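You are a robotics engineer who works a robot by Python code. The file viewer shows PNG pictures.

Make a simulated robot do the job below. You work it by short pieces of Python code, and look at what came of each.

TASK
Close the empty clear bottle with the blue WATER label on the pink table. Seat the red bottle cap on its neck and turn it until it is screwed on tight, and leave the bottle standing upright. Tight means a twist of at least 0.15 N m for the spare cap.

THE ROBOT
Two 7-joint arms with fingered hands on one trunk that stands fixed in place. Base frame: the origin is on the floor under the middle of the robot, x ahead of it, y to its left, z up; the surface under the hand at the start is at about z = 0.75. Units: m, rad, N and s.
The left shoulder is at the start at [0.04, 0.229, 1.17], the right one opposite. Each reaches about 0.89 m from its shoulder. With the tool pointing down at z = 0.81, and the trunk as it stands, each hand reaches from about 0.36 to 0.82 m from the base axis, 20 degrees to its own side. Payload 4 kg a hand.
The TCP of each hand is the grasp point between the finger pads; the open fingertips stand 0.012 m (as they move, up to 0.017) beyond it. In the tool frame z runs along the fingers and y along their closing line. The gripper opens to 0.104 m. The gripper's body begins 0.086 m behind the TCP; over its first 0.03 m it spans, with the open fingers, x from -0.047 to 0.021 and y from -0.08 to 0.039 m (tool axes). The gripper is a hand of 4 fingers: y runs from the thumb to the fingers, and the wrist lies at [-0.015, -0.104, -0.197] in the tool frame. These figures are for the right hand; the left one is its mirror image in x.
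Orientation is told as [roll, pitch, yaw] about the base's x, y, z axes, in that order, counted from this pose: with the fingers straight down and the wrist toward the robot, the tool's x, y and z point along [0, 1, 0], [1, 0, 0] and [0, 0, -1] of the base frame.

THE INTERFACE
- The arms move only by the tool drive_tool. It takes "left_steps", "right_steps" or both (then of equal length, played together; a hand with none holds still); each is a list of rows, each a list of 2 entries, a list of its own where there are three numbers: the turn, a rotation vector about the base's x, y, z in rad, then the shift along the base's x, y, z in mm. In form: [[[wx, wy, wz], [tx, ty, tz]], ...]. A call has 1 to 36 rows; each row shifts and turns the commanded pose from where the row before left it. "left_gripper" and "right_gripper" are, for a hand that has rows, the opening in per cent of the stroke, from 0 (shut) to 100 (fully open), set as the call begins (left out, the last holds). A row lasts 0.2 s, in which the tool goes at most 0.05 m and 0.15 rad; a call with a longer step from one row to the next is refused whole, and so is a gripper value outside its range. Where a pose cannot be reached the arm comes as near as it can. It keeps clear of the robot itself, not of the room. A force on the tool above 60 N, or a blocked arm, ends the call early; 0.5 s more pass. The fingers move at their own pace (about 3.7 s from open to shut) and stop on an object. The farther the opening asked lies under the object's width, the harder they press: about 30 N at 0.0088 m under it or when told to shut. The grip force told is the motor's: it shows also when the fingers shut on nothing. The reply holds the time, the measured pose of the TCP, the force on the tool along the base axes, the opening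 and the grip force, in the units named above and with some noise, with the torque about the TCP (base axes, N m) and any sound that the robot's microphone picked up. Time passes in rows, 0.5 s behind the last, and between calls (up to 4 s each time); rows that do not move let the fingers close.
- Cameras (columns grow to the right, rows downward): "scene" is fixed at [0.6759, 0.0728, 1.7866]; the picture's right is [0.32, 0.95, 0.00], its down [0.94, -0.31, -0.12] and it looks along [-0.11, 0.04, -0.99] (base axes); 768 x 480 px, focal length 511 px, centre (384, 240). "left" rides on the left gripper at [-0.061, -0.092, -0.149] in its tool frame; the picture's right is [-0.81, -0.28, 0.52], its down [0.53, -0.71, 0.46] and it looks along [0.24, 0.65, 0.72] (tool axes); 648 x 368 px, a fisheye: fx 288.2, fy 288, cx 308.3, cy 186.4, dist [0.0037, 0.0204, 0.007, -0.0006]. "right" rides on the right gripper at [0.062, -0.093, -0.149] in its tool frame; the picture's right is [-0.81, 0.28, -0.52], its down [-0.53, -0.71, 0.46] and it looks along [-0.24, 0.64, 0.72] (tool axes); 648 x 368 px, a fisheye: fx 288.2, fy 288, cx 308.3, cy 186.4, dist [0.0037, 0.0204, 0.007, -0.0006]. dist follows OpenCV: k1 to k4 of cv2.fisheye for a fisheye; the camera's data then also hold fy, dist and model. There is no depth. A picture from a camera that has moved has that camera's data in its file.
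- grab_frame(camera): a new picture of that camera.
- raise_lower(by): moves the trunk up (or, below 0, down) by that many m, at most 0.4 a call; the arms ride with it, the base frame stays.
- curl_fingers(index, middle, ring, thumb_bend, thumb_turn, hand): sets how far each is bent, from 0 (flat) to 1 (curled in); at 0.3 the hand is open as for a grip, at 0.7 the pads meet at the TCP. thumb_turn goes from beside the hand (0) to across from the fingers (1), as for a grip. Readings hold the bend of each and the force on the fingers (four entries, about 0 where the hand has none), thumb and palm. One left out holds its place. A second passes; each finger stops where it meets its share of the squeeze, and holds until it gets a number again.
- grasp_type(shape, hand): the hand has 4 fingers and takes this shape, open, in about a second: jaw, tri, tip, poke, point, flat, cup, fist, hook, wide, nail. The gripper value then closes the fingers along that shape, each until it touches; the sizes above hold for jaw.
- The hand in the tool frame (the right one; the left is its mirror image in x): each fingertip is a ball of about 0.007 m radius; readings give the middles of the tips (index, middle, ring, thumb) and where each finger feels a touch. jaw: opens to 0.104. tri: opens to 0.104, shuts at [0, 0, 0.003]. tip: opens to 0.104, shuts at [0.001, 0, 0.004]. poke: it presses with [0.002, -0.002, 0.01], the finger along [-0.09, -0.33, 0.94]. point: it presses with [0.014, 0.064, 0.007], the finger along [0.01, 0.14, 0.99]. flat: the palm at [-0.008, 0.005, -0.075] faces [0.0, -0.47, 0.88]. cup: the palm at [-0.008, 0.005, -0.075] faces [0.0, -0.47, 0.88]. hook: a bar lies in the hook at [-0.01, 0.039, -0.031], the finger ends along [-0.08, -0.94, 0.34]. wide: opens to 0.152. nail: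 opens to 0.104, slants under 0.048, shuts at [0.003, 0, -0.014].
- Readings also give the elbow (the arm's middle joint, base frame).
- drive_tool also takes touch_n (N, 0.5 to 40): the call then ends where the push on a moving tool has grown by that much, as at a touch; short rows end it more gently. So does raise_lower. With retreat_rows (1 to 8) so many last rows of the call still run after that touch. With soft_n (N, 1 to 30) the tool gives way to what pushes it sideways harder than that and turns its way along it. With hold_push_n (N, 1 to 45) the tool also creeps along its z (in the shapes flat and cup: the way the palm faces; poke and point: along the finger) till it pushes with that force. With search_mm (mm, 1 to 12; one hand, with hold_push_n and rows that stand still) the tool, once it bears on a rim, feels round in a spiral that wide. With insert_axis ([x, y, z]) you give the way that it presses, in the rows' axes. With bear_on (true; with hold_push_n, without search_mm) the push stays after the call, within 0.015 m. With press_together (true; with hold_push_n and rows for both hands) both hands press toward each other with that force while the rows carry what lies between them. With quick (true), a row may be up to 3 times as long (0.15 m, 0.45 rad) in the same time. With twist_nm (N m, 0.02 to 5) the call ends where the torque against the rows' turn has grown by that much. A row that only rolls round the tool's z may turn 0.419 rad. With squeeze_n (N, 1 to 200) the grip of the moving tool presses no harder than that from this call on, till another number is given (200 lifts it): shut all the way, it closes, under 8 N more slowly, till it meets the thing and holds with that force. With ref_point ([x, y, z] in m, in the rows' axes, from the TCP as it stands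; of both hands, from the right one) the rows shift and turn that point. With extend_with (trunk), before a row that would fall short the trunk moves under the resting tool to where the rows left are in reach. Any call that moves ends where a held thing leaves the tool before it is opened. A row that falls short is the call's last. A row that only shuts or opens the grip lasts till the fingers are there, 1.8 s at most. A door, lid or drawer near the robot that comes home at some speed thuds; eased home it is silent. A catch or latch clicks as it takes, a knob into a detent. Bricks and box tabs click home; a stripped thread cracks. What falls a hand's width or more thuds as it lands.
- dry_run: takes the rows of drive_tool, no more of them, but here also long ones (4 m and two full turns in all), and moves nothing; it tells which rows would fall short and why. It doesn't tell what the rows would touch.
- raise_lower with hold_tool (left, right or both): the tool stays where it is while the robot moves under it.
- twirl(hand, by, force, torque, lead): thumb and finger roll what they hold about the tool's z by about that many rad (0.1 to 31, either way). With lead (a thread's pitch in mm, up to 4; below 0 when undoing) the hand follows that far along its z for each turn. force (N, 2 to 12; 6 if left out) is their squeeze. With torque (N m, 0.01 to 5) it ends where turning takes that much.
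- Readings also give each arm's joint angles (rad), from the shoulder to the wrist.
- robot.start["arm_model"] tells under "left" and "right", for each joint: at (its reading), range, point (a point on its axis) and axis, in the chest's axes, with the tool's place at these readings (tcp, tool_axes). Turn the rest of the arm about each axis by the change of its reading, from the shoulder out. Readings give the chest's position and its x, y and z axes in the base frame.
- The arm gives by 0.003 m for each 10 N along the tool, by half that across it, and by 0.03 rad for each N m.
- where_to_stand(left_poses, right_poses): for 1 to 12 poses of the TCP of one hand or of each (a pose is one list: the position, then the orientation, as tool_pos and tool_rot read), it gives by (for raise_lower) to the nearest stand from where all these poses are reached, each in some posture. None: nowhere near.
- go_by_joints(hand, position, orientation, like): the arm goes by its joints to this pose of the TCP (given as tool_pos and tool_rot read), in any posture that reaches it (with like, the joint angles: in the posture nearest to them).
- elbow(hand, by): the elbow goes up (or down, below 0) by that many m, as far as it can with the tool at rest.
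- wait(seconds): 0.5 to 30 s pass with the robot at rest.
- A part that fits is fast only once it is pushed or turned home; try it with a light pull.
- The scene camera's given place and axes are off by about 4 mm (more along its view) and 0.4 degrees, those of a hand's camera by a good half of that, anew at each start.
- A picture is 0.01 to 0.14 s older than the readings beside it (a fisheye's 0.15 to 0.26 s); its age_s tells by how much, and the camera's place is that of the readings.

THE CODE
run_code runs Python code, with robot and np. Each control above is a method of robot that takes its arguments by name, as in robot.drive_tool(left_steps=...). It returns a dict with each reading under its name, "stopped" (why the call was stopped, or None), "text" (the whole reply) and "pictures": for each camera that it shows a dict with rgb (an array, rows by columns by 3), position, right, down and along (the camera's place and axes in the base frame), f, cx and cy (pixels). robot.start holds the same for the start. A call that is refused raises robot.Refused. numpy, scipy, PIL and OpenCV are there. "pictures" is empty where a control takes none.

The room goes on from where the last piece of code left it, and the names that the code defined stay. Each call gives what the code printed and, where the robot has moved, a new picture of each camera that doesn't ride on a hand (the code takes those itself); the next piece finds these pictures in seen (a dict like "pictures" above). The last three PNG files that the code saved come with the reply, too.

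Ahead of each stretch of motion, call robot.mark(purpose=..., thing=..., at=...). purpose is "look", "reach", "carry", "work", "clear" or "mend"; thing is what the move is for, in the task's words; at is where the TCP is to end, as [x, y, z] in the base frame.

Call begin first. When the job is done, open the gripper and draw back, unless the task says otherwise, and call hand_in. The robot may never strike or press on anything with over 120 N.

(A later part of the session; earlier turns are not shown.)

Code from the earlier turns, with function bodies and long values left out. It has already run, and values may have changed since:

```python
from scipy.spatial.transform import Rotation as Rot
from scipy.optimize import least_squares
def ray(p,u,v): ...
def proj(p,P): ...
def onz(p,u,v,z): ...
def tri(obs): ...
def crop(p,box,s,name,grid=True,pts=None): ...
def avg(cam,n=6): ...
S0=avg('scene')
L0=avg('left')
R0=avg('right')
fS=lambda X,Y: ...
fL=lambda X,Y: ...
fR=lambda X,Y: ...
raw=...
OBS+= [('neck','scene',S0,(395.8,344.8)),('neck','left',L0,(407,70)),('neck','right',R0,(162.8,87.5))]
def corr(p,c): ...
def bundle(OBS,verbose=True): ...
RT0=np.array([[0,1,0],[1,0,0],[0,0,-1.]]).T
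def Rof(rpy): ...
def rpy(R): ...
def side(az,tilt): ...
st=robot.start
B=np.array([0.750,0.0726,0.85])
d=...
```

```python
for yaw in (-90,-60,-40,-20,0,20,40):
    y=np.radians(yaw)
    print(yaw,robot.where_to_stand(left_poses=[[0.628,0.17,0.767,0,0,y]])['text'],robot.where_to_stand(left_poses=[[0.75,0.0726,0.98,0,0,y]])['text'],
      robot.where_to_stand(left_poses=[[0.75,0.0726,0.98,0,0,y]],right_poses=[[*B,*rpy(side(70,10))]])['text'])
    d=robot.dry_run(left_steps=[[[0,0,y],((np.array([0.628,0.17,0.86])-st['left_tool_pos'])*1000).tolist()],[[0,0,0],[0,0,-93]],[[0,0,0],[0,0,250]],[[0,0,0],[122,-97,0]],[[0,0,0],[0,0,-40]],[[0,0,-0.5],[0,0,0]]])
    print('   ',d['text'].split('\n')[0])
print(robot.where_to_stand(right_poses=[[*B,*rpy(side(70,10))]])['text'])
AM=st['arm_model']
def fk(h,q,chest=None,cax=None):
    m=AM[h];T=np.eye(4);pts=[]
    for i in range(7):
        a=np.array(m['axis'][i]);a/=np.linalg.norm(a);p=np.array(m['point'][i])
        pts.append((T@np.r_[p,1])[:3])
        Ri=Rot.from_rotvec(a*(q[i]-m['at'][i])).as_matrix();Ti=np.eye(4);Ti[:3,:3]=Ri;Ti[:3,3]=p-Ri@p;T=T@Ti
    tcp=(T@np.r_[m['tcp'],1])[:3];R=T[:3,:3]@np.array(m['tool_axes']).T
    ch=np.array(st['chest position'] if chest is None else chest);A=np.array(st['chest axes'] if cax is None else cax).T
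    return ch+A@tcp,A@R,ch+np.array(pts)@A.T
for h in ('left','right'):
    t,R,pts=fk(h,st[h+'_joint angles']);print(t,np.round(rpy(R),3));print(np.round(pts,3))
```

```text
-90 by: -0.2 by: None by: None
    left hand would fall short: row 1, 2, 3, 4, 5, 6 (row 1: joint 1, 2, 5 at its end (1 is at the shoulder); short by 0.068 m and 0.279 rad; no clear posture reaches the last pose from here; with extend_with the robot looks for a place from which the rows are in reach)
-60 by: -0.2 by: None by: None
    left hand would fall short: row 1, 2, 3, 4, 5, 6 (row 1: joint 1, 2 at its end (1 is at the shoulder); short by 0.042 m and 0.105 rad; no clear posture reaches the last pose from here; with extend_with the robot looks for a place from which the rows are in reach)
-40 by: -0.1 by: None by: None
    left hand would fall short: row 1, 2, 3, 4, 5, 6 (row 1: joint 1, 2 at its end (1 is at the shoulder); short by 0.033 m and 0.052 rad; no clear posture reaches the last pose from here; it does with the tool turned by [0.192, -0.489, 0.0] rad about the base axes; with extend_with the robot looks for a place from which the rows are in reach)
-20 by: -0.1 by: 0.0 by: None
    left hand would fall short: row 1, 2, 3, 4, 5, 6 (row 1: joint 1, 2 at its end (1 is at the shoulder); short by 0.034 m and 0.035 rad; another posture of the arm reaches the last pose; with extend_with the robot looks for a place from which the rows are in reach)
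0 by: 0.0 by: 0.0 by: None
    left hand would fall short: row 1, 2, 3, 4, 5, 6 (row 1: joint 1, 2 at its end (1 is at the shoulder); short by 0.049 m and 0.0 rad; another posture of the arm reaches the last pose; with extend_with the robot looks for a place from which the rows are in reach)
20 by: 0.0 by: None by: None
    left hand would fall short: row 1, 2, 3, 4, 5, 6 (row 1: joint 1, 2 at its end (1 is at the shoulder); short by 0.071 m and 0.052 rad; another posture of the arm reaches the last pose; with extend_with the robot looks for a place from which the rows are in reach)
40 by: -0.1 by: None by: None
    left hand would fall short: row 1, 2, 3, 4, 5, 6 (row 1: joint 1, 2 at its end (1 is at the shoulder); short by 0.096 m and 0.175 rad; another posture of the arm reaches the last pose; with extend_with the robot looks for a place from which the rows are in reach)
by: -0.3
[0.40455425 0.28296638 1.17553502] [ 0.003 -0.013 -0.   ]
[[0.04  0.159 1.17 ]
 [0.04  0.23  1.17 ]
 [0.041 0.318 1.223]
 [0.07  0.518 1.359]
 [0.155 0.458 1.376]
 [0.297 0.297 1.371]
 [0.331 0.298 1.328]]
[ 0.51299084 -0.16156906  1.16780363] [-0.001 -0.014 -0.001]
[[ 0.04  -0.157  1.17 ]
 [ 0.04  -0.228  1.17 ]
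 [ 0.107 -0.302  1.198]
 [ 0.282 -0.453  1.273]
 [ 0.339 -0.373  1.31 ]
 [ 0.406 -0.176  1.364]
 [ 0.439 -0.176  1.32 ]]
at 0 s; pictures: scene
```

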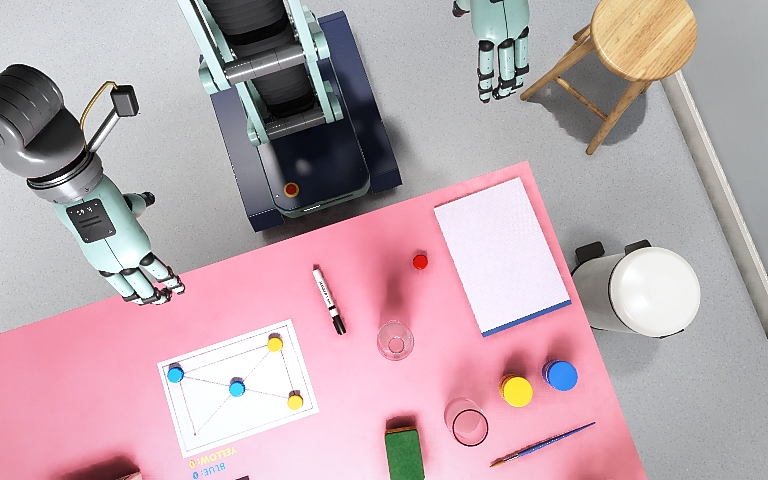

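```python
CH=np.array([0.0312,0.0007,1.17]);CA=Rot.from_euler('y',0.0272).as_matrix().T
def FK(h,q,dz=0): return fk(h,q,CH+[0,0,dz],CA)
for h in ('left','right'): print(FK(h,st[h+'_joint angles'])[0],st[h+'_tool_pos'])
def ik(h,pos,R,q0,dz=0,w=0.002):
    lo,hi=np.array(AM[h]['range']).T
    q0=np.clip(q0,lo+1e-3,hi-1e-3)
    def f(q):
        t,Rq,_=FK(h,q,dz);return np.r_[t-pos,0.2*Rot.from_matrix(Rq@R.T).as_rotvec(),w*(q-q0)]
    s=least_squares(f,q0,bounds=(lo,hi));return s.x,np.linalg.norm(s.fun[:6])
rng=np.random.default_rng(0)
lo,hi=np.array(AM['left']['range']).T
for name,pos in (('above cap',[0.628,0.17,0.86]),('cap',[0.628,0.17,0.767]),('neck',[0.75,0.0726,0.975])):
    print(name);sol=[]
    for i in range(40):
        q,e=ik('left',np.array(pos),Rof([0,0,0]),rng.uniform(lo,hi),w=0.0005)
        if e<0.001: sol.append(q)
    sol.sort(key=lambda q:np.linalg.norm(q-st['left_joint angles']))
    for q in sol[:14]:print(np.round(q,2),np.round(FK('left',q)[2][3],2),round(np.min(np.minimum(q-lo,hi-q)),2))
```

```text
[0.42014111 0.28304414 1.17016808] [0.4203, 0.2829, 1.1703]
[ 0.52855068 -0.16146957  1.16093979] [0.5295, -0.1623, 1.1599]
above cap
[ 0.86  0.56 -0.86  1.69  0.52 -1.41  0.79] [0.3  0.39 0.98] 0.6
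[ 1.01  0.65 -1.1   1.69  0.62 -1.32  0.94] [0.31 0.42 1.02] 0.69
[ 1.05  0.66 -1.15  1.69  0.64 -1.3   0.96] [0.31 0.42 1.03] 0.71
[ 1.31  0.71 -1.52  1.69  0.77 -1.15  1.15] [0.33 0.43 1.1 ] 0.82
[ 0.56  0.04 -0.17  1.69  0.02 -1.58  0.17] [0.26 0.24 0.89] 0.42
[ 0.54 -0.18  0.04  1.69 -0.17 -1.57 -0.06] [0.25 0.17 0.89] 0.23
[ 1.53  0.69 -1.82  1.69  0.85 -1.02  1.29] [0.34 0.43 1.15] 0.74
[ 0.58 -0.4   0.27  1.69 -0.36 -1.5  -0.3 ] [0.25 0.1  0.92] 0.0
[ 2.    0.4  -2.57  1.69  0.96 -0.59  1.75] [0.36 0.35 1.28] 0.0
[ 0.58 -0.4   0.27  1.69  2.78  1.5   2.84] [0.25 0.1  0.92] 0.0
[ 1.52  0.69 -1.8   1.69 -2.3   1.03 -1.86] [0.34 0.43 1.14] 0.56
[ 1.66  0.66 -2.01  1.69 -2.25  0.93 -1.76] [0.35 0.42 1.18] 0.56
[ 1.78  0.6  -2.18  1.69 -2.22  0.84 -1.67] [0.35 0.4  1.21] 0.38
[ 1.07  0.66 -1.17  1.69 -2.49  1.29 -2.16] [0.31 0.42 1.04] 0.37
cap
[ 0.67  0.47 -0.77  1.56  0.35 -1.24  0.71] [0.27 0.37 0.93] 0.77
[ 0.81  0.57 -1.02  1.56  0.45 -1.17  0.88] [0.28 0.39 0.97] 0.83
[ 0.82  0.57 -1.03  1.56  0.46 -1.17  0.89] [0.29 0.39 0.97] 0.84
[ 0.49  0.21 -0.37  1.56  0.13 -1.32  0.37] [0.24 0.29 0.88] 0.61
[ 1.05  0.64 -1.39  1.56  0.57 -1.06  1.1 ] [0.31 0.41 1.02] 0.95
[ 0.45  0.09 -0.23  1.56  0.04 -1.33  0.23] [0.23 0.25 0.87] 0.49
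[ 0.43 -0.02 -0.11  1.56 -0.05 -1.33  0.11] [0.22 0.22 0.87] 0.38
[ 0.43 -0.06 -0.07  1.56 -0.07 -1.33  0.07] [0.22 0.21 0.87] 0.35
[ 0.43 -0.2   0.09  1.56 -0.18 -1.31 -0.09] [0.22 0.16 0.87] 0.2
[ 1.32  0.64 -1.8   1.56  0.67 -0.92  1.33] [0.34 0.41 1.09] 0.77
[ 0.46 -0.37  0.29  1.56 -0.3  -1.27 -0.27] [0.22 0.11 0.89] 0.04
[ 1.53  0.57 -2.12  1.56  0.72 -0.79  1.53] [0.36 0.39 1.14] 0.45
[ 1.54  0.56 -2.14  1.56  0.73 -0.78  1.55] [0.36 0.39 1.14] 0.43
[ 1.58  0.54 -2.19  1.56  0.73 -0.76  1.59] [0.36 0.39 1.15] 0.37
neck
[ 1.26  0.12 -0.83  1.01  0.51 -1.4   0.6 ] [0.39 0.25 1.08] 0.52
[ 1.26  0.12 -0.82  1.01  0.51 -1.4   0.6 ] [0.39 0.25 1.08] 0.52
[ 1.2   0.05 -0.65  1.01  0.36 -1.44  0.51] [0.38 0.23 1.06] 0.45
[ 1.17  0.01 -0.55  1.01  0.27 -1.46  0.46] [0.38 0.22 1.05] 0.41
[ 1.17  0.01 -0.54  1.01  0.26 -1.46  0.45] [0.38 0.22 1.05] 0.41
[ 1.43  0.22 -1.23  1.01  0.84 -1.26  0.77] [0.4  0.28 1.13] 0.62
[ 1.14 -0.05 -0.42  1.01  0.15 -1.47  0.38] [0.38 0.2  1.05] 0.35
[ 1.09 -0.2  -0.12  1.01 -0.13 -1.47  0.21] [0.37 0.16 1.04] 0.2
[ 1.09 -0.28  0.02  1.01 -0.26 -1.46  0.13] [0.36 0.14 1.04] 0.13
[ 1.11 -0.4   0.26  1.01 -0.48 -1.41  0.  ] [0.35 0.1  1.05] 0.0
[ 1.83  0.18 -2.1   1.01  1.51 -0.87  0.96] [0.39 0.27 1.24] 0.47
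[ 1.85  0.17 -2.14  1.01  1.55 -0.84  0.96] [0.39 0.26 1.24] 0.42
[ 1.82  0.19 -2.08  1.01 -1.65  0.88 -2.18] [0.39 0.27 1.24] 0.49
[ 1.81  0.19 -2.05  1.01 -1.67  0.89 -2.18] [0.39 0.27 1.23] 0.52
at 0 s; pictures: none, as the robot has not moved
```

```python
q0=np.array(st['left_joint angles'])
for tgt,yaw in (([0.62,0.175,0.87],0),([0.60,0.18,0.90],0)):
  for seed in ([1.05,0.66,-1.15,1.69,0.64,-1.3,0.96],[0.8,0.5,-0.75,1.69,0.45,-1.43,0.7]):
    q1,e=ik('left',np.array(tgt),Rof([0,0,yaw]),np.array(seed))
    print(np.round(q1,2),e)
    for s in np.linspace(0,1,11):
        t,R,pts=FK('left',q0+(q1-q0)*s);print('  ',np.round(t,3),np.round(rpy(R),2),np.round(pts[3],2))
# right arm along a straight path
for az,tilt,zz in ((65,0,.85),(65,10,.85),(70,10,.855),(70,15,.855),(65,15,.855)):
    q=np.array(st['right_joint angles']);R=side(az,tilt);Ra=Rof(st['right_tool_rot']);w=Rot.from_matrix(R@Ra.T).as_rotvec()
    Bz=np.array([.75,.0726,zz]);pre=Bz-0.09*R[:,2]
    for s in np.linspace(0,1,15): q,e=ik('right',st['right_tool_pos']+(pre-st['right_tool_pos'])*s,Rot.from_rotvec(w*s).as_matrix()@Ra,q)
    q,e=ik('right',Bz,R,q);q,e=ik('right',Bz,R,q);print(az,tilt,np.round(q,2),round(e,4),np.round(FK('right',q)[2][[3,5]],3).tolist())
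```

```text
[ 1.05  0.69 -1.14  1.74  0.66 -1.32  0.97] 1.3314494487245428e-06
   [0.42  0.283 1.17 ] [0. 0. 0.] [0.09 0.52 1.36]
   [0.44  0.339 1.162] [-0.08 -0.04  0.13] [0.07 0.54 1.31]
   [0.457 0.385 1.138] [-0.15 -0.05  0.23] [0.07 0.56 1.27]
   [0.473 0.415 1.101] [-0.22 -0.03  0.31] [0.07 0.57 1.22]
   [0.492 0.426 1.055] [-0.26  0.    0.35] [0.09 0.57 1.17]
   [0.513 0.417 1.007] [-0.28  0.04  0.36] [0.11 0.57 1.12]
   [0.537 0.39  0.962] [-0.27  0.07  0.33] [0.15 0.55 1.09]
   [0.561 0.347 0.924] [-0.25  0.08  0.28] [0.18 0.53 1.06]
   [0.583 0.294 0.896] [-0.19  0.08  0.2 ] [0.23 0.5  1.04]
   [0.603 0.235 0.877] [-0.11  0.05  0.11] [0.27 0.47 1.03]
   [0.62  0.175 0.87 ] [ 0.  0. -0.] [0.31 0.43 1.04]
[ 0.79  0.53 -0.73  1.74  0.47 -1.48  0.72] 1.6933746392544487e-06
   [0.42  0.283 1.17 ] [0. 0. 0.] [0.09 0.52 1.36]
   [0.442 0.339 1.164] [-0.06 -0.06  0.1 ] [0.08 0.55 1.31]
   [0.46  0.386 1.142] [-0.11 -0.08  0.19] [0.07 0.56 1.26]
   [0.477 0.421 1.106] [-0.16 -0.08  0.26] [0.08 0.57 1.2 ]
   [0.495 0.437 1.061] [-0.19 -0.06  0.3 ] [0.09 0.57 1.15]
   [0.516 0.434 1.012] [-0.2  -0.02  0.31] [0.12 0.56 1.1 ]
   [0.538 0.411 0.964] [-0.2   0.01  0.3 ] [0.15 0.54 1.05]
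   [0.562 0.371 0.923] [-0.18  0.03  0.25] [0.18 0.51 1.02]
   [0.585 0.315 0.892] [-0.14  0.04  0.19] [0.22 0.48 0.99]
   [0.605 0.248 0.874] [-0.08  0.03  0.1 ] [0.25 0.43 0.97]
   [0.62  0.175 0.87 ] [ 0.  0. -0.] [0.29 0.38 0.97]
[ 1.08  0.74 -1.11  1.85  0.7  -1.4   0.99] 4.189439677024766e-06
   [0.42  0.283 1.17 ] [0. 0. 0.] [0.09 0.52 1.36]
   [0.437 0.337 1.161] [-0.07 -0.04  0.12] [0.07 0.54 1.32]
   [0.45  0.379 1.138] [-0.14 -0.04  0.22] [0.07 0.56 1.27]
   [0.464 0.407 1.103] [-0.19 -0.02  0.29] [0.07 0.57 1.22]
   [0.48  0.416 1.062] [-0.23  0.01  0.33] [0.09 0.57 1.17]
   [0.5   0.407 1.019] [-0.25  0.04  0.33] [0.11 0.57 1.13]
   [0.521 0.381 0.979] [-0.25  0.07  0.31] [0.14 0.56 1.1 ]
   [0.544 0.341 0.946] [-0.23  0.08  0.26] [0.18 0.54 1.07]
   [0.565 0.292 0.921] [-0.18  0.08  0.19] [0.22 0.51 1.05]
   [0.584 0.236 0.906] [-0.1   0.05  0.1 ] [0.26 0.48 1.05]
   [0.6  0.18 0.9 ] [-0.  0. -0.] [0.3  0.44 1.05]
[ 0.8   0.56 -0.71  1.85  0.51 -1.57  0.74] 4.654322321402886e-06
   [0.42  0.283 1.17 ] [0. 0. 0.] [0.09 0.52 1.36]
   [0.438 0.337 1.162] [-0.05 -0.05  0.1 ] [0.08 0.54 1.31]
   [0.453 0.381 1.141] [-0.09 -0.07  0.18] [0.07 0.56 1.26]
   [0.468 0.412 1.107] [-0.13 -0.06  0.24] [0.08 0.57 1.21]
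   [0.484 0.427 1.065] [-0.16 -0.04  0.28] [0.09 0.57 1.15]
   [0.502 0.423 1.021] [-0.17 -0.02  0.29] [0.11 0.56 1.1 ]
   [0.523 0.401 0.978] [-0.17  0.01  0.27] [0.14 0.55 1.06]
   [0.545 0.363 0.943] [-0.16  0.03  0.23] [0.18 0.52 1.02]
   [0.567 0.311 0.916] [-0.12  0.04  0.17] [0.21 0.48 1.  ]
   [0.586 0.249 0.902] [-0.07  0.03  0.09] [0.25 0.44 0.98]
   [0.6  0.18 0.9 ] [ 0.  0. -0.] [0.29 0.4  0.97]
65 0 [ 0.72 -0.06 -0.64  0.74 -2.86 -0.2  -1.48] 0.0 [[0.296, -0.19, 0.925], [0.572, -0.062, 0.835]]
65 10 [ 0.69 -0.04 -0.6   0.9  -2.86  0.08 -1.62] 0.0 [[0.291, -0.199, 0.918], [0.572, -0.062, 0.869]]
70 10 [ 0.8   0.07 -0.87  0.87 -2.86  0.01 -1.34] 0.0 [[0.315, -0.229, 0.941], [0.585, -0.077, 0.874]]
70 15 [ 0.82  0.09 -0.9   0.92 -2.86  0.12 -1.35] 0.0 [[0.318, -0.236, 0.945], [0.585, -0.074, 0.892]]
65 15 [ 0.68 -0.05 -0.55  0.98 -2.86  0.22 -1.72] 0.0 [[0.288, -0.196, 0.916], [0.573, -0.059, 0.892]]
at 0 s; pictures: none, as the robot has not moved
```

```python
robot.mark(purpose='reach',thing='red bottle cap',at=[0.628,0.170,0.768])
a=robot.grasp_type(shape='tip',hand='left');print(a['text'])
a=robot.go_by_joints(hand='left',position=[0.626,0.171,0.86],orientation=[0,0,0],like=[1.05,0.66,-1.15,1.69,0.64,-1.3,0.96]);print(a['text'])
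L1=avg('left');R1=avg('right');S1=avg('scene')
crop(L1,(0,0,648,368),2,'l.png',False);crop(R1,(0,0,648,368),2,'r.png',False)
```

```text
time_s: 0.9
left_tool_pos: [0.4202, 0.2823, 1.1699]
left_tool_rot: [0.0, 0.0, -0.002]
left_wrist_force: [0.8, 0.5, -1.0]
left_ft_torque: [0.01, 0.02, 0.03]
left_width: 0.1035
left_grasp_force: 0.0
left_shape: tip
left_bend: [0.31, 0.9, 0.93, 0.3, 0.97]
left_finger forces: [0.0, 0.0, 0.1, 0.0, 0.0, 0.1]
left_fingertips: [[-0.0002, 0.0582, 0.003], [0.0085, -0.0039, -0.0422], [0.025, -0.0078, -0.0521], [-0.0003, -0.0587, 0.0017]]
left_joint angles: [-0.019, 2.107, 0.51, 2.274, 1.747, -1.131, 0.969]
left_elbow: [0.0695, 0.5171, 1.3591]
right_tool_pos: [0.529, -0.1631, 1.1584]
right_tool_rot: [-0.003, -0.001, -0.001]
right_wrist_force: [-0.2, -0.2, 0.4]
right_ft_torque: [-0.03, 0.0, 0.02]
right_width: 0.1036
right_grasp_force: 0.0
right_shape: jaw
right_bend: [0.3, 0.3, 0.3, 0.3, 0.97]
right_finger forces: [0.0, 0.1, 0.1, 0.0, 0.0, 0.0]
right_fingertips: [[0.0052, 0.0584, 0.0026], [-0.0113, 0.0598, 0.0031], [-0.0288, 0.0593, -0.0001], [-0.0002, -0.0585, 0.0021]]
right_joint angles: [1.957, 0.799, -1.449, 1.97, -1.775, 1.578, -1.983]
right_elbow: [0.2825, -0.4543, 1.2732]
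trunk travel left (down, up): [-0.376, 0.131]
chest position: [0.0156, 0.0007, 1.17]
chest axes: [[0.9999, -0.0002, -0.0134], [0.0002, 1.0, 0.0], [0.0134, 0.0, 0.9999]]
time_s: 5.5
left_tool_pos: [0.6256, 0.171, 0.8612]
left_tool_rot: [0.001, 0.004, 0.003]
left_wrist_force: [-0.3, -0.1, -0.9]
left_ft_torque: [-0.01, 0.0, -0.01]
left_width: 0.1038
left_grasp_force: 0.1
left_shape: tip
left_bend: [0.3, 0.93, 0.95, 0.3, 0.97]
left_finger forces: [0.1, 0.0, 0.0, 0.0, 0.0, 0.0]
left_fingertips: [[-0.0002, 0.0575, 0.0017], [0.0093, -0.0037, -0.0471], [0.025, -0.0065, -0.0543], [-0.0001, -0.0604, 0.002]]
left_joint angles: [1.016, 0.654, -1.103, 1.703, 0.628, -1.321, 0.942]
left_elbow: [0.2946, 0.4182, 1.0267]
right_tool_pos: [0.5295, -0.1629, 1.1587]
right_tool_rot: [-0.003, -0.001, -0.001]
right_wrist_force: [-0.2, 0.9, 0.7]
right_ft_torque: [0.04, 0.01, 0.02]
right_width: 0.1036
right_grasp_force: 0.0
right_shape: jaw
right_bend: [0.3, 0.3, 0.3, 0.3, 0.97]
right_finger forces: [0.1, 0.1, 0.1, 0.0, 0.1, 0.1]
right_fingertips: [[0.0052, 0.0584, 0.0026], [-0.0113, 0.0598, 0.0031], [-0.0288, 0.0593, -0.0001], [-0.0002, -0.0585, 0.0021]]
right_joint angles: [1.957, 0.798, -1.449, 1.97, -1.775, 1.578, -1.983]
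right_elbow: [0.2825, -0.4543, 1.2732]
trunk travel left (down, up): [-0.376, 0.131]
chest position: [0.0158, 0.0008, 1.1702]
chest axes: [[0.9999, 0.0, -0.0136], [0.0, 1.0, -0.0001], [0.0136, 0.0001, 0.9999]]
at 6 s; pictures: scene, l.png, r.png
```

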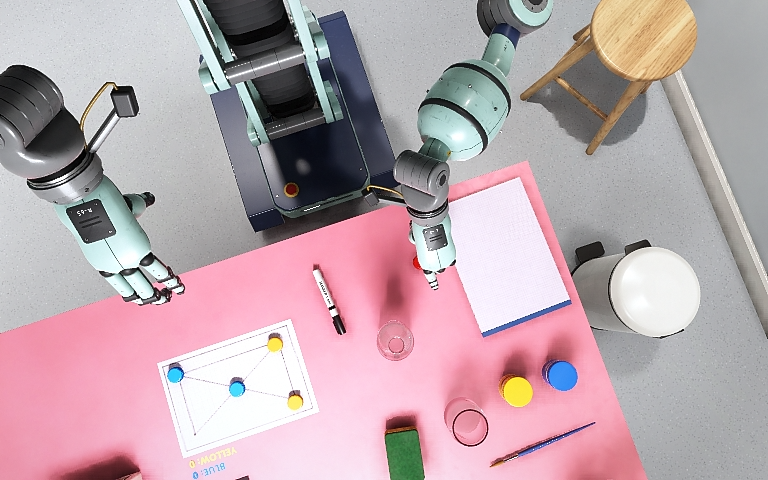

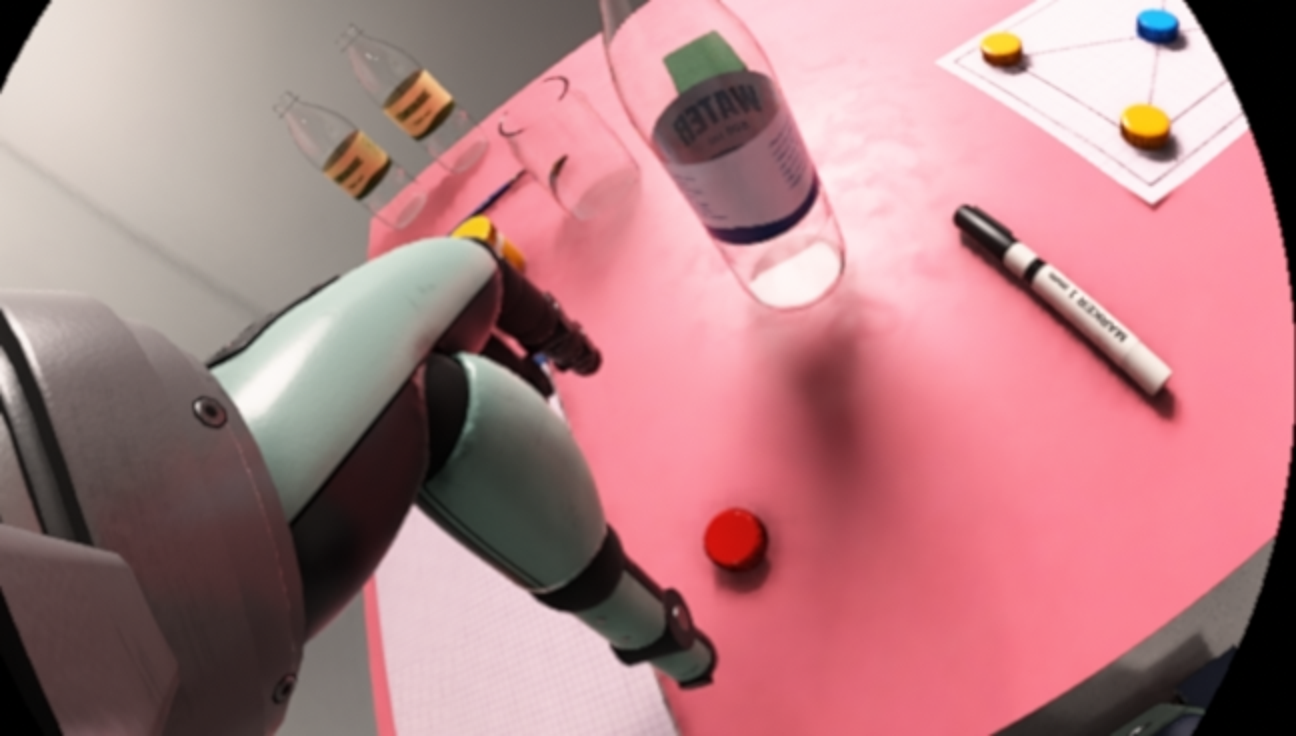

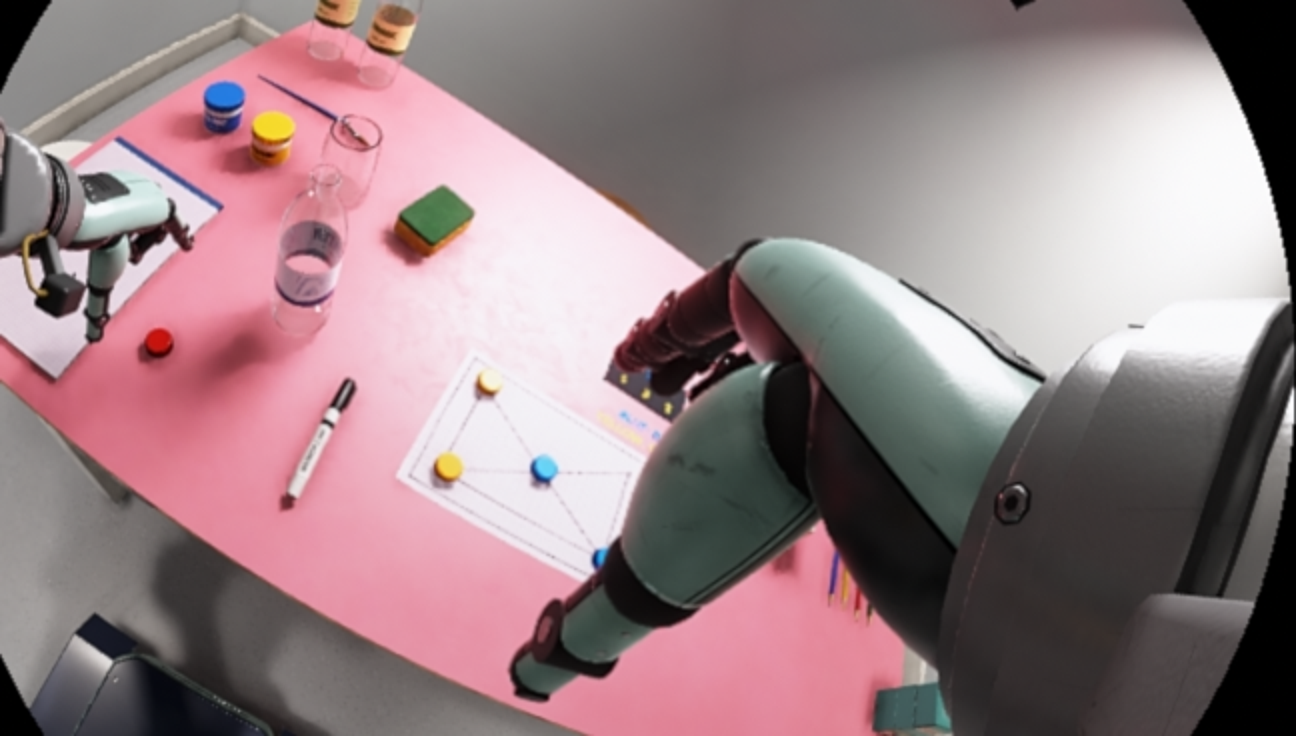

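```python
crop(L1,(340,245,400,300),16,'l.png');crop(L1,(455,0,635,115),7,'a.png')
```

```text
at 6 s; pictures: l.png, a.png
```

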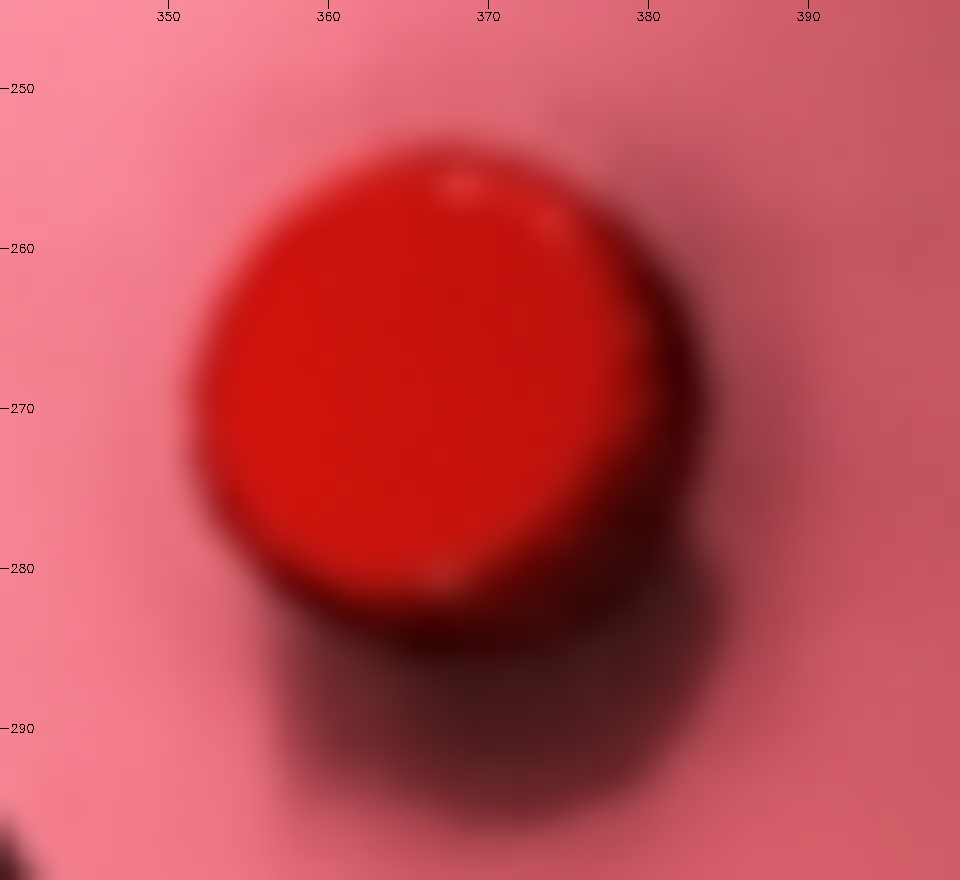

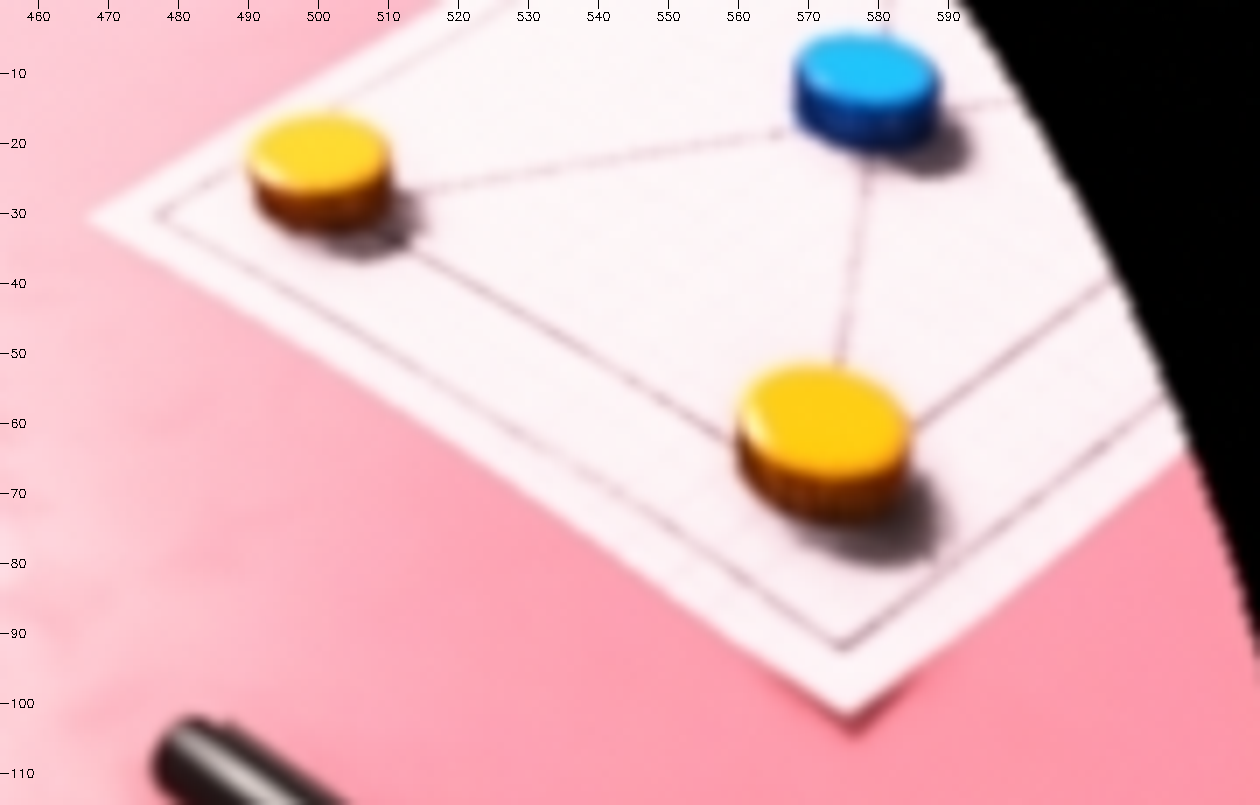

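```python
g=lambda X,Y:(455+X/7-.5,Y/7-.5)
OBS+=[('cap','left',L1,(365.7,267.9)),('pA','left',L1,g(849,716)),('pB','left',L1,g(85,219)),('y1','left',L1,g(824,421)),('y2','left',L1,g(319,153)),('b1','left',L1,g(868,70))]
def bundle(OBS,verbose=True,fixed={},show=None):
    names=sorted({o[0] for o in OBS});cams=['scene','left','right']
    P0=[fixed[n][0] if n in fixed else tri([(o[2],*o[3]) for o in OBS if o[0]==n])[0] for n in names]
    sig=np.r_[[.003,.003,.006]+[.005]*3,[.0017,.0017,.003]+[.003]*3,[.0017,.0017,.003]+[.003]*3]
    def res(x):
        C=x[:18].reshape(3,6);P=x[18:].reshape(-1,3);r=[x[:18]/sig];cache={}
        for n,c,p,uv in OBS:
            if id(p) not in cache:cache[id(p)]=corr(p,C[cams.index(c)])
            r.append((proj(cache[id(p)],P[names.index(n)])[0]-uv)/0.5)
        for n,(v,s_) in fixed.items(): r.append((P[names.index(n)]-v)/np.array(s_))
        return np.concatenate(r)
    s=least_squares(res,np.r_[np.zeros(18),np.ravel(P0)],x_scale=0.001,loss='soft_l1',f_scale=2)
    cov=np.linalg.inv(s.jac.T@s.jac);sd=np.sqrt(np.diag(cov))
    C=dict(zip(cams,s.x[:18].reshape(3,6)));P=dict(zip(names,s.x[18:].reshape(-1,3)))
    if verbose:
        print('rms',np.sqrt(np.mean(s.fun[18:]**2))*.5)
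        for c in cams:print(c,np.round(C[c]*1000,1))
        for i,n in enumerate(names):
            if show is None or n in show: print(n,np.round(P[n],4),np.round(sd[18+3*i:21+3*i]*1000,1))
    return C,P
C,P=bundle(OBS)
def circ(c,r,n=60,R=np.eye(3)):
    t=np.linspace(0,2*np.pi,n,endpoint=False);return np.array(c)+(np.c_[np.cos(t),np.sin(t),0*t]*r)@R.T
Lc=corr(L1,C['left'])
c=P['cap']
crop(L1,(340,245,400,300),16,'l.png',pts=proj(Lc,np.r_[circ(c,.015),circ(c-[0,0,.012],.015)]))
n=P['neck'];zt=P['pB'][2]
crop(L1,(285,0,445,170),6,'a.png',pts=proj(Lc,np.concatenate([circ([n[0],n[1],zt+h],.0325) for h in (0.003,0.06,0.11)])))
```

```text
rms 0.1776655477703602
scene [ 1.9  0.2  6.7 -0.9  1.7  1.1]
left [-0.2  1.1 -1.4 -1.8  4.1  3.3]
right [ 1.6 -0.2  1.3  0.3  3.4 -0.6]
b1 [ 0.7479 -0.2487  0.7637] [2.2 2.1 2.6]
b2 [ 0.6848 -0.3554  0.7625] [2.3 2.8 3.9]
bj [0.9146 0.3466 0.8045] [2.8 2.  3.3]
br [1.0301 0.3889 0.755 ] [3.4 2.3 3.8]
cap [0.6282 0.168  0.7615] [2.  1.6 3. ]
gl [0.935  0.1486 0.8518] [2.7 1.7 3. ]
n1 [0.5333 0.2301 0.7566] [2.  1.8 3.2]
n2 [0.8079 0.2382 0.7553] [2.5 1.8 3.3]
n3 [0.8011 0.4267 0.7582] [2.7 2.3 3.5]
n4 [0.5273 0.4172 0.7588] [2.2 2.3 4.5]
neck [0.7488 0.0714 0.9656] [2.  1.5 2.3]
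pA [ 0.6521 -0.1125  0.7549] [2.  1.8 2.8]
pB [ 0.8416 -0.1133  0.7511] [2.5 1.8 2.7]
pC [ 0.6509 -0.3863  0.7531] [2.3 2.9 4. ]
pD [ 0.8392 -0.3857  0.7541] [2.7 3.  4.1]
y1 [ 0.6901 -0.1536  0.7644] [2.1 1.9 2.6]
y2 [ 0.8072 -0.1491  0.7641] [2.3 1.9 2.6]
yj [0.9154 0.258  0.8046] [2.7 1.9 3.2]
at 6 s; pictures: l.png, a.png
```

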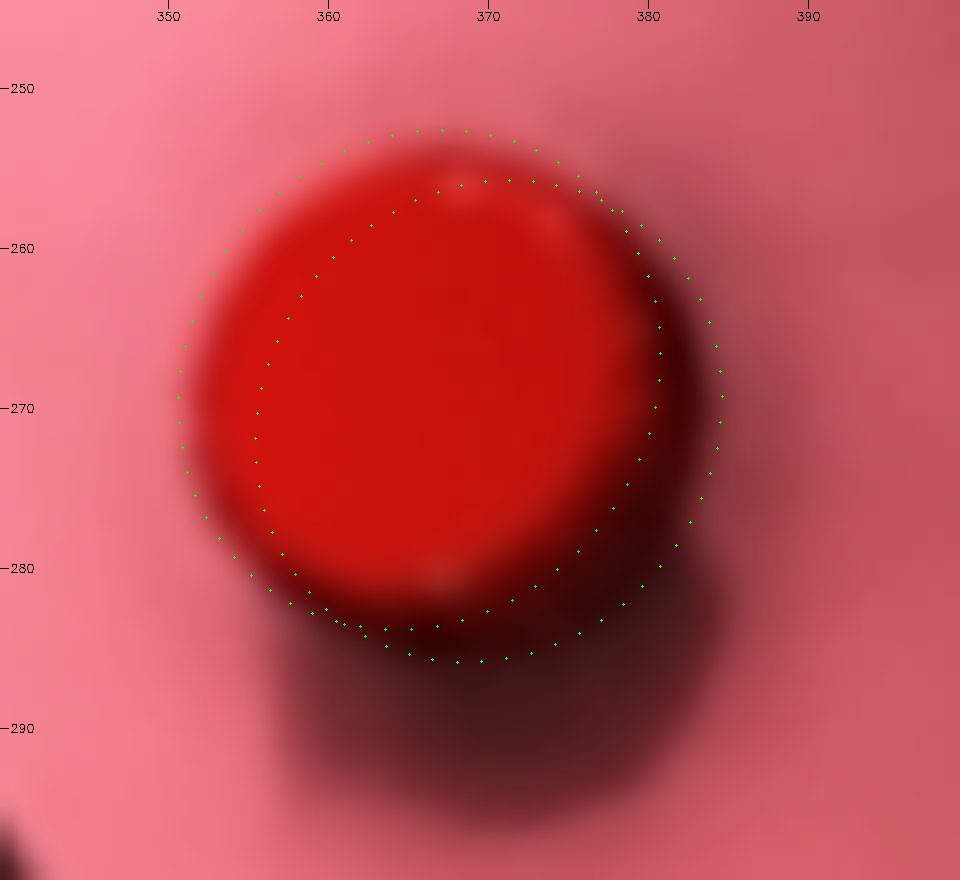

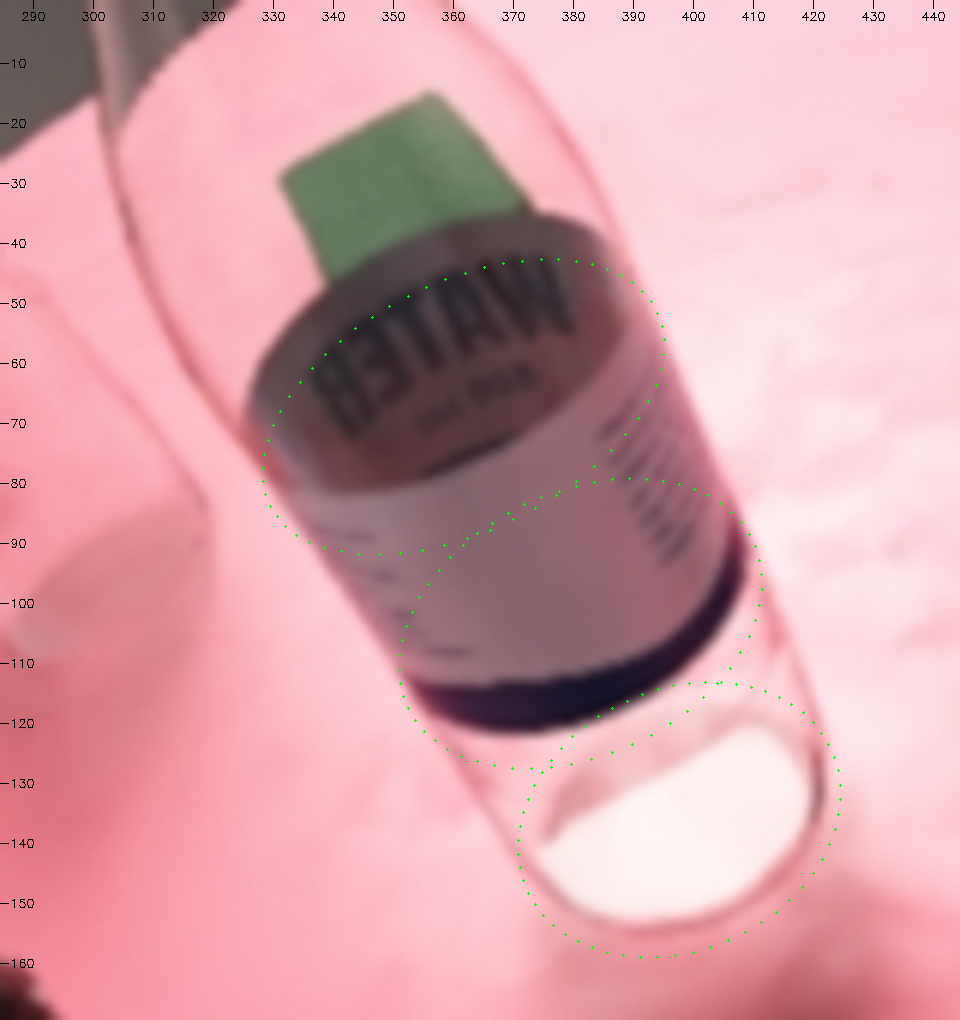

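```python
cmd={'left':[np.array([0.626,0.171,0.86]),Rof([0,0,0])],'right':[np.array(a['right_tool_pos']),Rof(a['right_tool_rot'])]}
def ease(n):
    s=np.linspace(0,1,n+1);return 0.35*s+0.65*(3*s**2-2*s**3)
def line(h,pos,R=None,n=6):
    p0,Ra=cmd[h];R=Ra if R is None else R
    w=Rot.from_matrix(R@Ra.T).as_rotvec();ds=np.diff(ease(n))
    return [[(w*d).tolist(),((np.array(pos)-p0)*1000*d).tolist()] for d in ds]
def commit(h,rows):
    for w,t in rows:
        cmd[h][0]=cmd[h][0]+np.array(t)/1000;cmd[h][1]=Rot.from_rotvec(w).as_matrix()@cmd[h][1]
def show(a,hs=('left',)):
    print('stopped:',a['stopped'])
    for ln in a['text'].split('\n'):
        if ln.startswith(('left_','right_')) and not ln.startswith(hs): continue
        if ln.startswith(('chest axes','trunk')): continue
        print(ln)
def drive(hs=None,**k):
    global a
    a=robot.drive_tool(**k);used=[]
    for h in ('left','right'):
        if h+'_steps' in k:
            used.append(h)
            if a['stopped'] or 'hold_push_n' in k: cmd[h]=[np.array(a[h+'_tool_pos']),Rof(a[h+'_tool_rot'])]
            else: commit(h,k[h+'_steps'])
    show(a,tuple(hs or used));return a
drive(left_steps=line('left',[0.6282,0.168,0.785],n=8),left_gripper=44)
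L2=avg('left');R2=avg('right')
def tipsW(a,h): return np.array(a[h+'_tool_pos'])+np.array(a[h+'_fingertips'])@Rof(a[h+'_tool_rot']).T
T=tipsW(a,'left');print(T)
crop(L2,(270,180,400,320),7,'l.png',pts=proj(corr(L2,C['left']),np.r_[circ(c,.0143),circ(c-[0,0,.012],.0143),T[[0,3]]]))
crop(R2,(30,120,130,200),10,'r.png',pts=proj(corr(R2,C['right']),np.r_[circ(c,.0143,20),T[[0,3]]]))
```

```text
stopped: None
time_s: 7.5
left_tool_pos: [0.6287, 0.168, 0.7851]
left_tool_rot: [0.001, 0.004, 0.003]
left_wrist_force: [0.3, 0.0, 0.6]
left_ft_torque: [0.0, 0.01, -0.02]
left_width: 0.0445
left_grasp_force: 0.0
left_shape: tip
left_bend: [0.52, 0.93, 0.95, 0.53, 1.0]
left_finger forces: [0.1, 0.1, 0.0, 0.0, 0.0, 0.1]
left_fingertips: [[-0.0004, 0.0297, 0.0046], [0.0093, -0.0037, -0.0471], [0.025, -0.0065, -0.0543], [0.0, -0.0308, 0.0034]]
left_joint angles: [0.911, 0.607, -1.133, 1.585, 0.522, -1.18, 0.953]
left_elbow: [0.2856, 0.4027, 0.996]
left joints allow a turn about the tool's z of: [1.745, -1.92]
chest position: [0.0159, 0.0007, 1.1702]
[[0.65838241 0.16769365 0.78038084]
 [0.62516072 0.17724232 0.8322237 ]
 [0.62234254 0.19292673 0.83945054]
 [0.59788677 0.16791096 0.78182323]]
at 8 s; pictures: scene, l.png, r.png
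```

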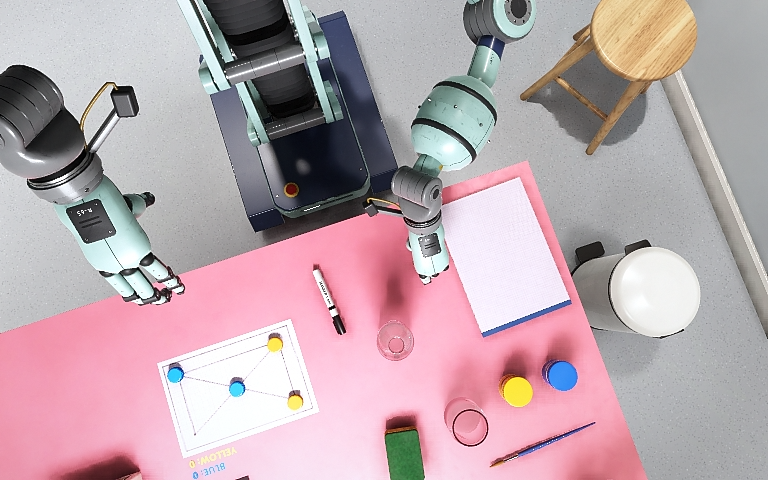

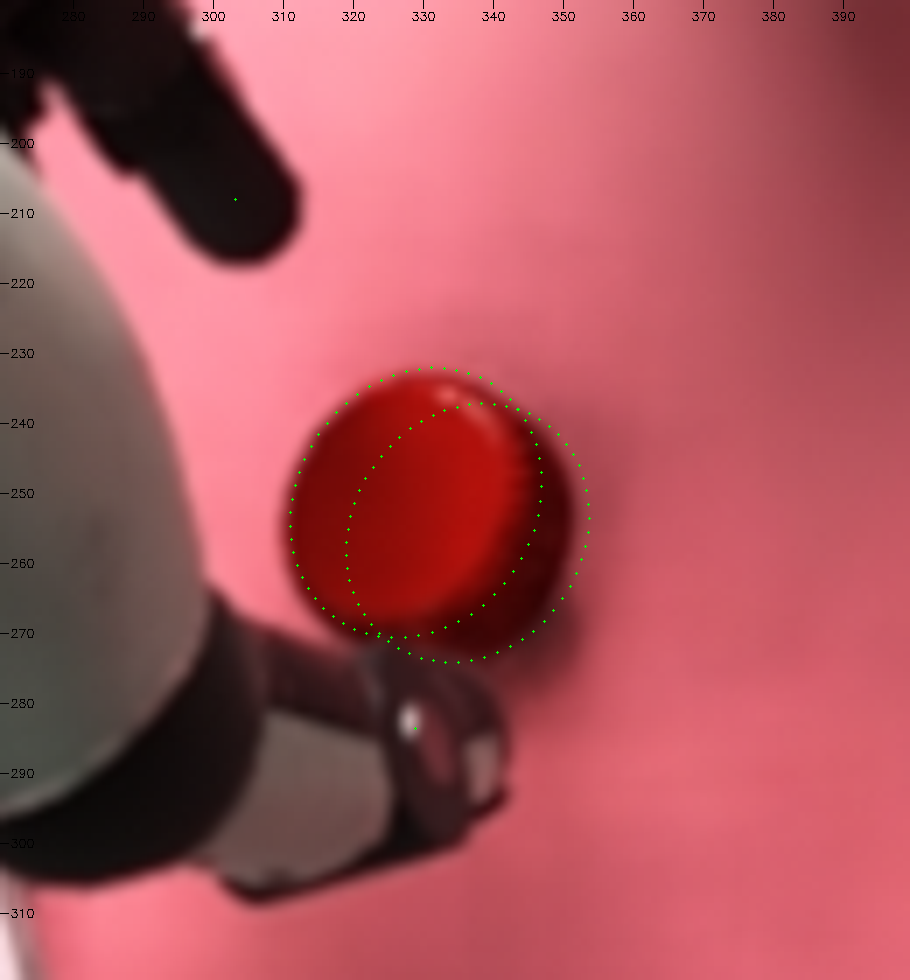

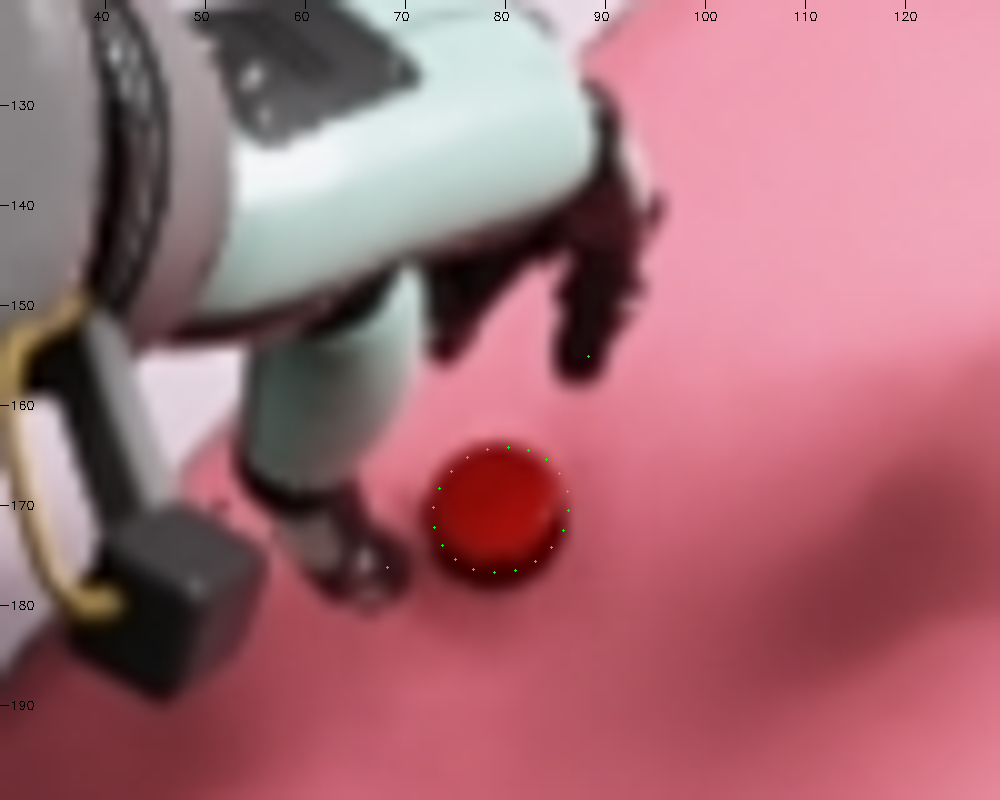

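```python
print(proj(corr(L2,C['left']),c),proj(corr(L1,C['left']),c))
OBS+=[('cap','left',L2,(327.2,251.3)),('it2','left',L2,(303.7,208.7)),('it2','right',R2,(87.4,154.8)),('cap','right',R2,(79.0,169.8))]
FIX={'it2':(T[0],[.0007]*3)}
C,P=bundle(OBS,fixed=FIX,show=['cap','neck','pB','it2','y1','y2'])
```

```text
[[328.35868579 250.94997601]] [[365.42783016 268.03862983]]
rms 0.1997353904101291
scene [ 1.9  0.6  6.4 -1.2  2.   1.5]
left [-0.5  0.7 -0.9 -1.7  4.1  3.8]
right [ 1.6 -0.2  2.   0.7  3.6 -0.4]
cap [0.6287 0.1684 0.7623] [1.5 1.  2.3]
it2 [0.6583 0.1677 0.7804] [0.7 0.6 0.7]
neck [0.7496 0.0713 0.9652] [1.6 1.1 1.9]
pB [ 0.8424 -0.1134  0.7507] [2.  1.3 2.3]
y1 [ 0.6909 -0.1538  0.764 ] [1.6 1.4 2.3]
y2 [ 0.808  -0.1493  0.7637] [1.9 1.4 2.3]
at 8 s; pictures: none, as the robot has not moved
```

```python
robot.mark(purpose='reach',thing='red bottle cap',at=[0.6287,0.1685,0.7628])
drive(left_steps=line('left',[0.6287,0.1685,0.7628],n=5),touch_n=4)
if not a['stopped']:
    Z=[[0,0,0],[0,0,0]]
    drive(left_steps=[Z],left_gripper=0,squeeze_n=9)
L3=avg('left');R3=avg('right');T=tipsW(a,'left');print(T);c=P['cap']
crop(L3,(260,180,370,310),7,'l.png',pts=proj(corr(L3,C['left']),np.r_[circ(c,.0143),circ(c-[0,0,.012],.0143),T[[0,3]]]))
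crop(R3,(30,120,130,200),10,'r.png',pts=proj(corr(R3,C['right']),np.r_[circ(c,.0143,20),T[[0,3]]]))
```

```text
stopped: None
time_s: 9.0
left_tool_pos: [0.6293, 0.1686, 0.7627]
left_tool_rot: [0.002, -0.001, 0.004]
left_wrist_force: [-0.8, 0.2, 1.3]
left_ft_torque: [0.01, -0.06, -0.01]
left_width: 0.0453
left_grasp_force: 0.0
left_shape: tip
left_bend: [0.52, 0.93, 0.95, 0.53, 1.0]
left_finger forces: [2.0, 0.0, 0.1, 0.0, 0.0, 0.0]
left_fingertips: [[-0.0004, 0.0297, 0.0046], [0.0093, -0.0037, -0.0471], [0.025, -0.0065, -0.0543], [0.0, -0.0308, 0.0034]]
left_touch: [[-0.0029, 0.0331, 0.0126], -, -, -]
left_joint angles: [0.897, 0.6, -1.168, 1.548, 0.499, -1.127, 0.974]
left_elbow: [0.2818, 0.4012, 0.99]
left joints allow a turn about the tool's z of: [1.745, -1.745]
chest position: [0.016, -0.0011, 1.1692]
stopped: None
time_s: 10.7
left_tool_pos: [0.6293, 0.1688, 0.7629]
left_tool_rot: [0.0, 0.001, 0.004]
left_wrist_force: [0.0, -0.4, 2.3]
left_mean force: [0.8, 0.08, 2.29]
left_ft_torque: [0.0, -0.06, 0.01]
left_width: 0.0232
left_grasp_force: 8.8
left_shape: tip
left_bend: [0.6, 0.97, 0.99, 0.6, 1.0]
left_finger forces: [10.6, 0.0, 0.0, 0.0, 8.7, 0.0]
left_fingertips: [[0.0001, 0.0188, 0.0043], [0.0091, -0.0046, -0.0538], [0.0252, -0.0078, -0.0602], [0.0, -0.0205, 0.0033]]
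left_touch: [[-0.0002, 0.0147, 0.0062], -, -, [0.0015, -0.0155, 0.0029]]
left_joint angles: [0.897, 0.6, -1.168, 1.548, 0.499, -1.127, 0.974]
left_elbow: [0.2818, 0.4012, 0.99]
left joints allow a turn about the tool's z of: [1.745, -1.745]
chest position: [0.0162, -0.001, 1.1693]
[[0.64809514 0.16897518 0.7585812 ]
 [0.62471744 0.17788174 0.81670457]
 [0.62145947 0.19396884 0.82310777]
 [0.60879687 0.16871799 0.7596205 ]]
at 11 s; pictures: scene, l.png, r.png
```

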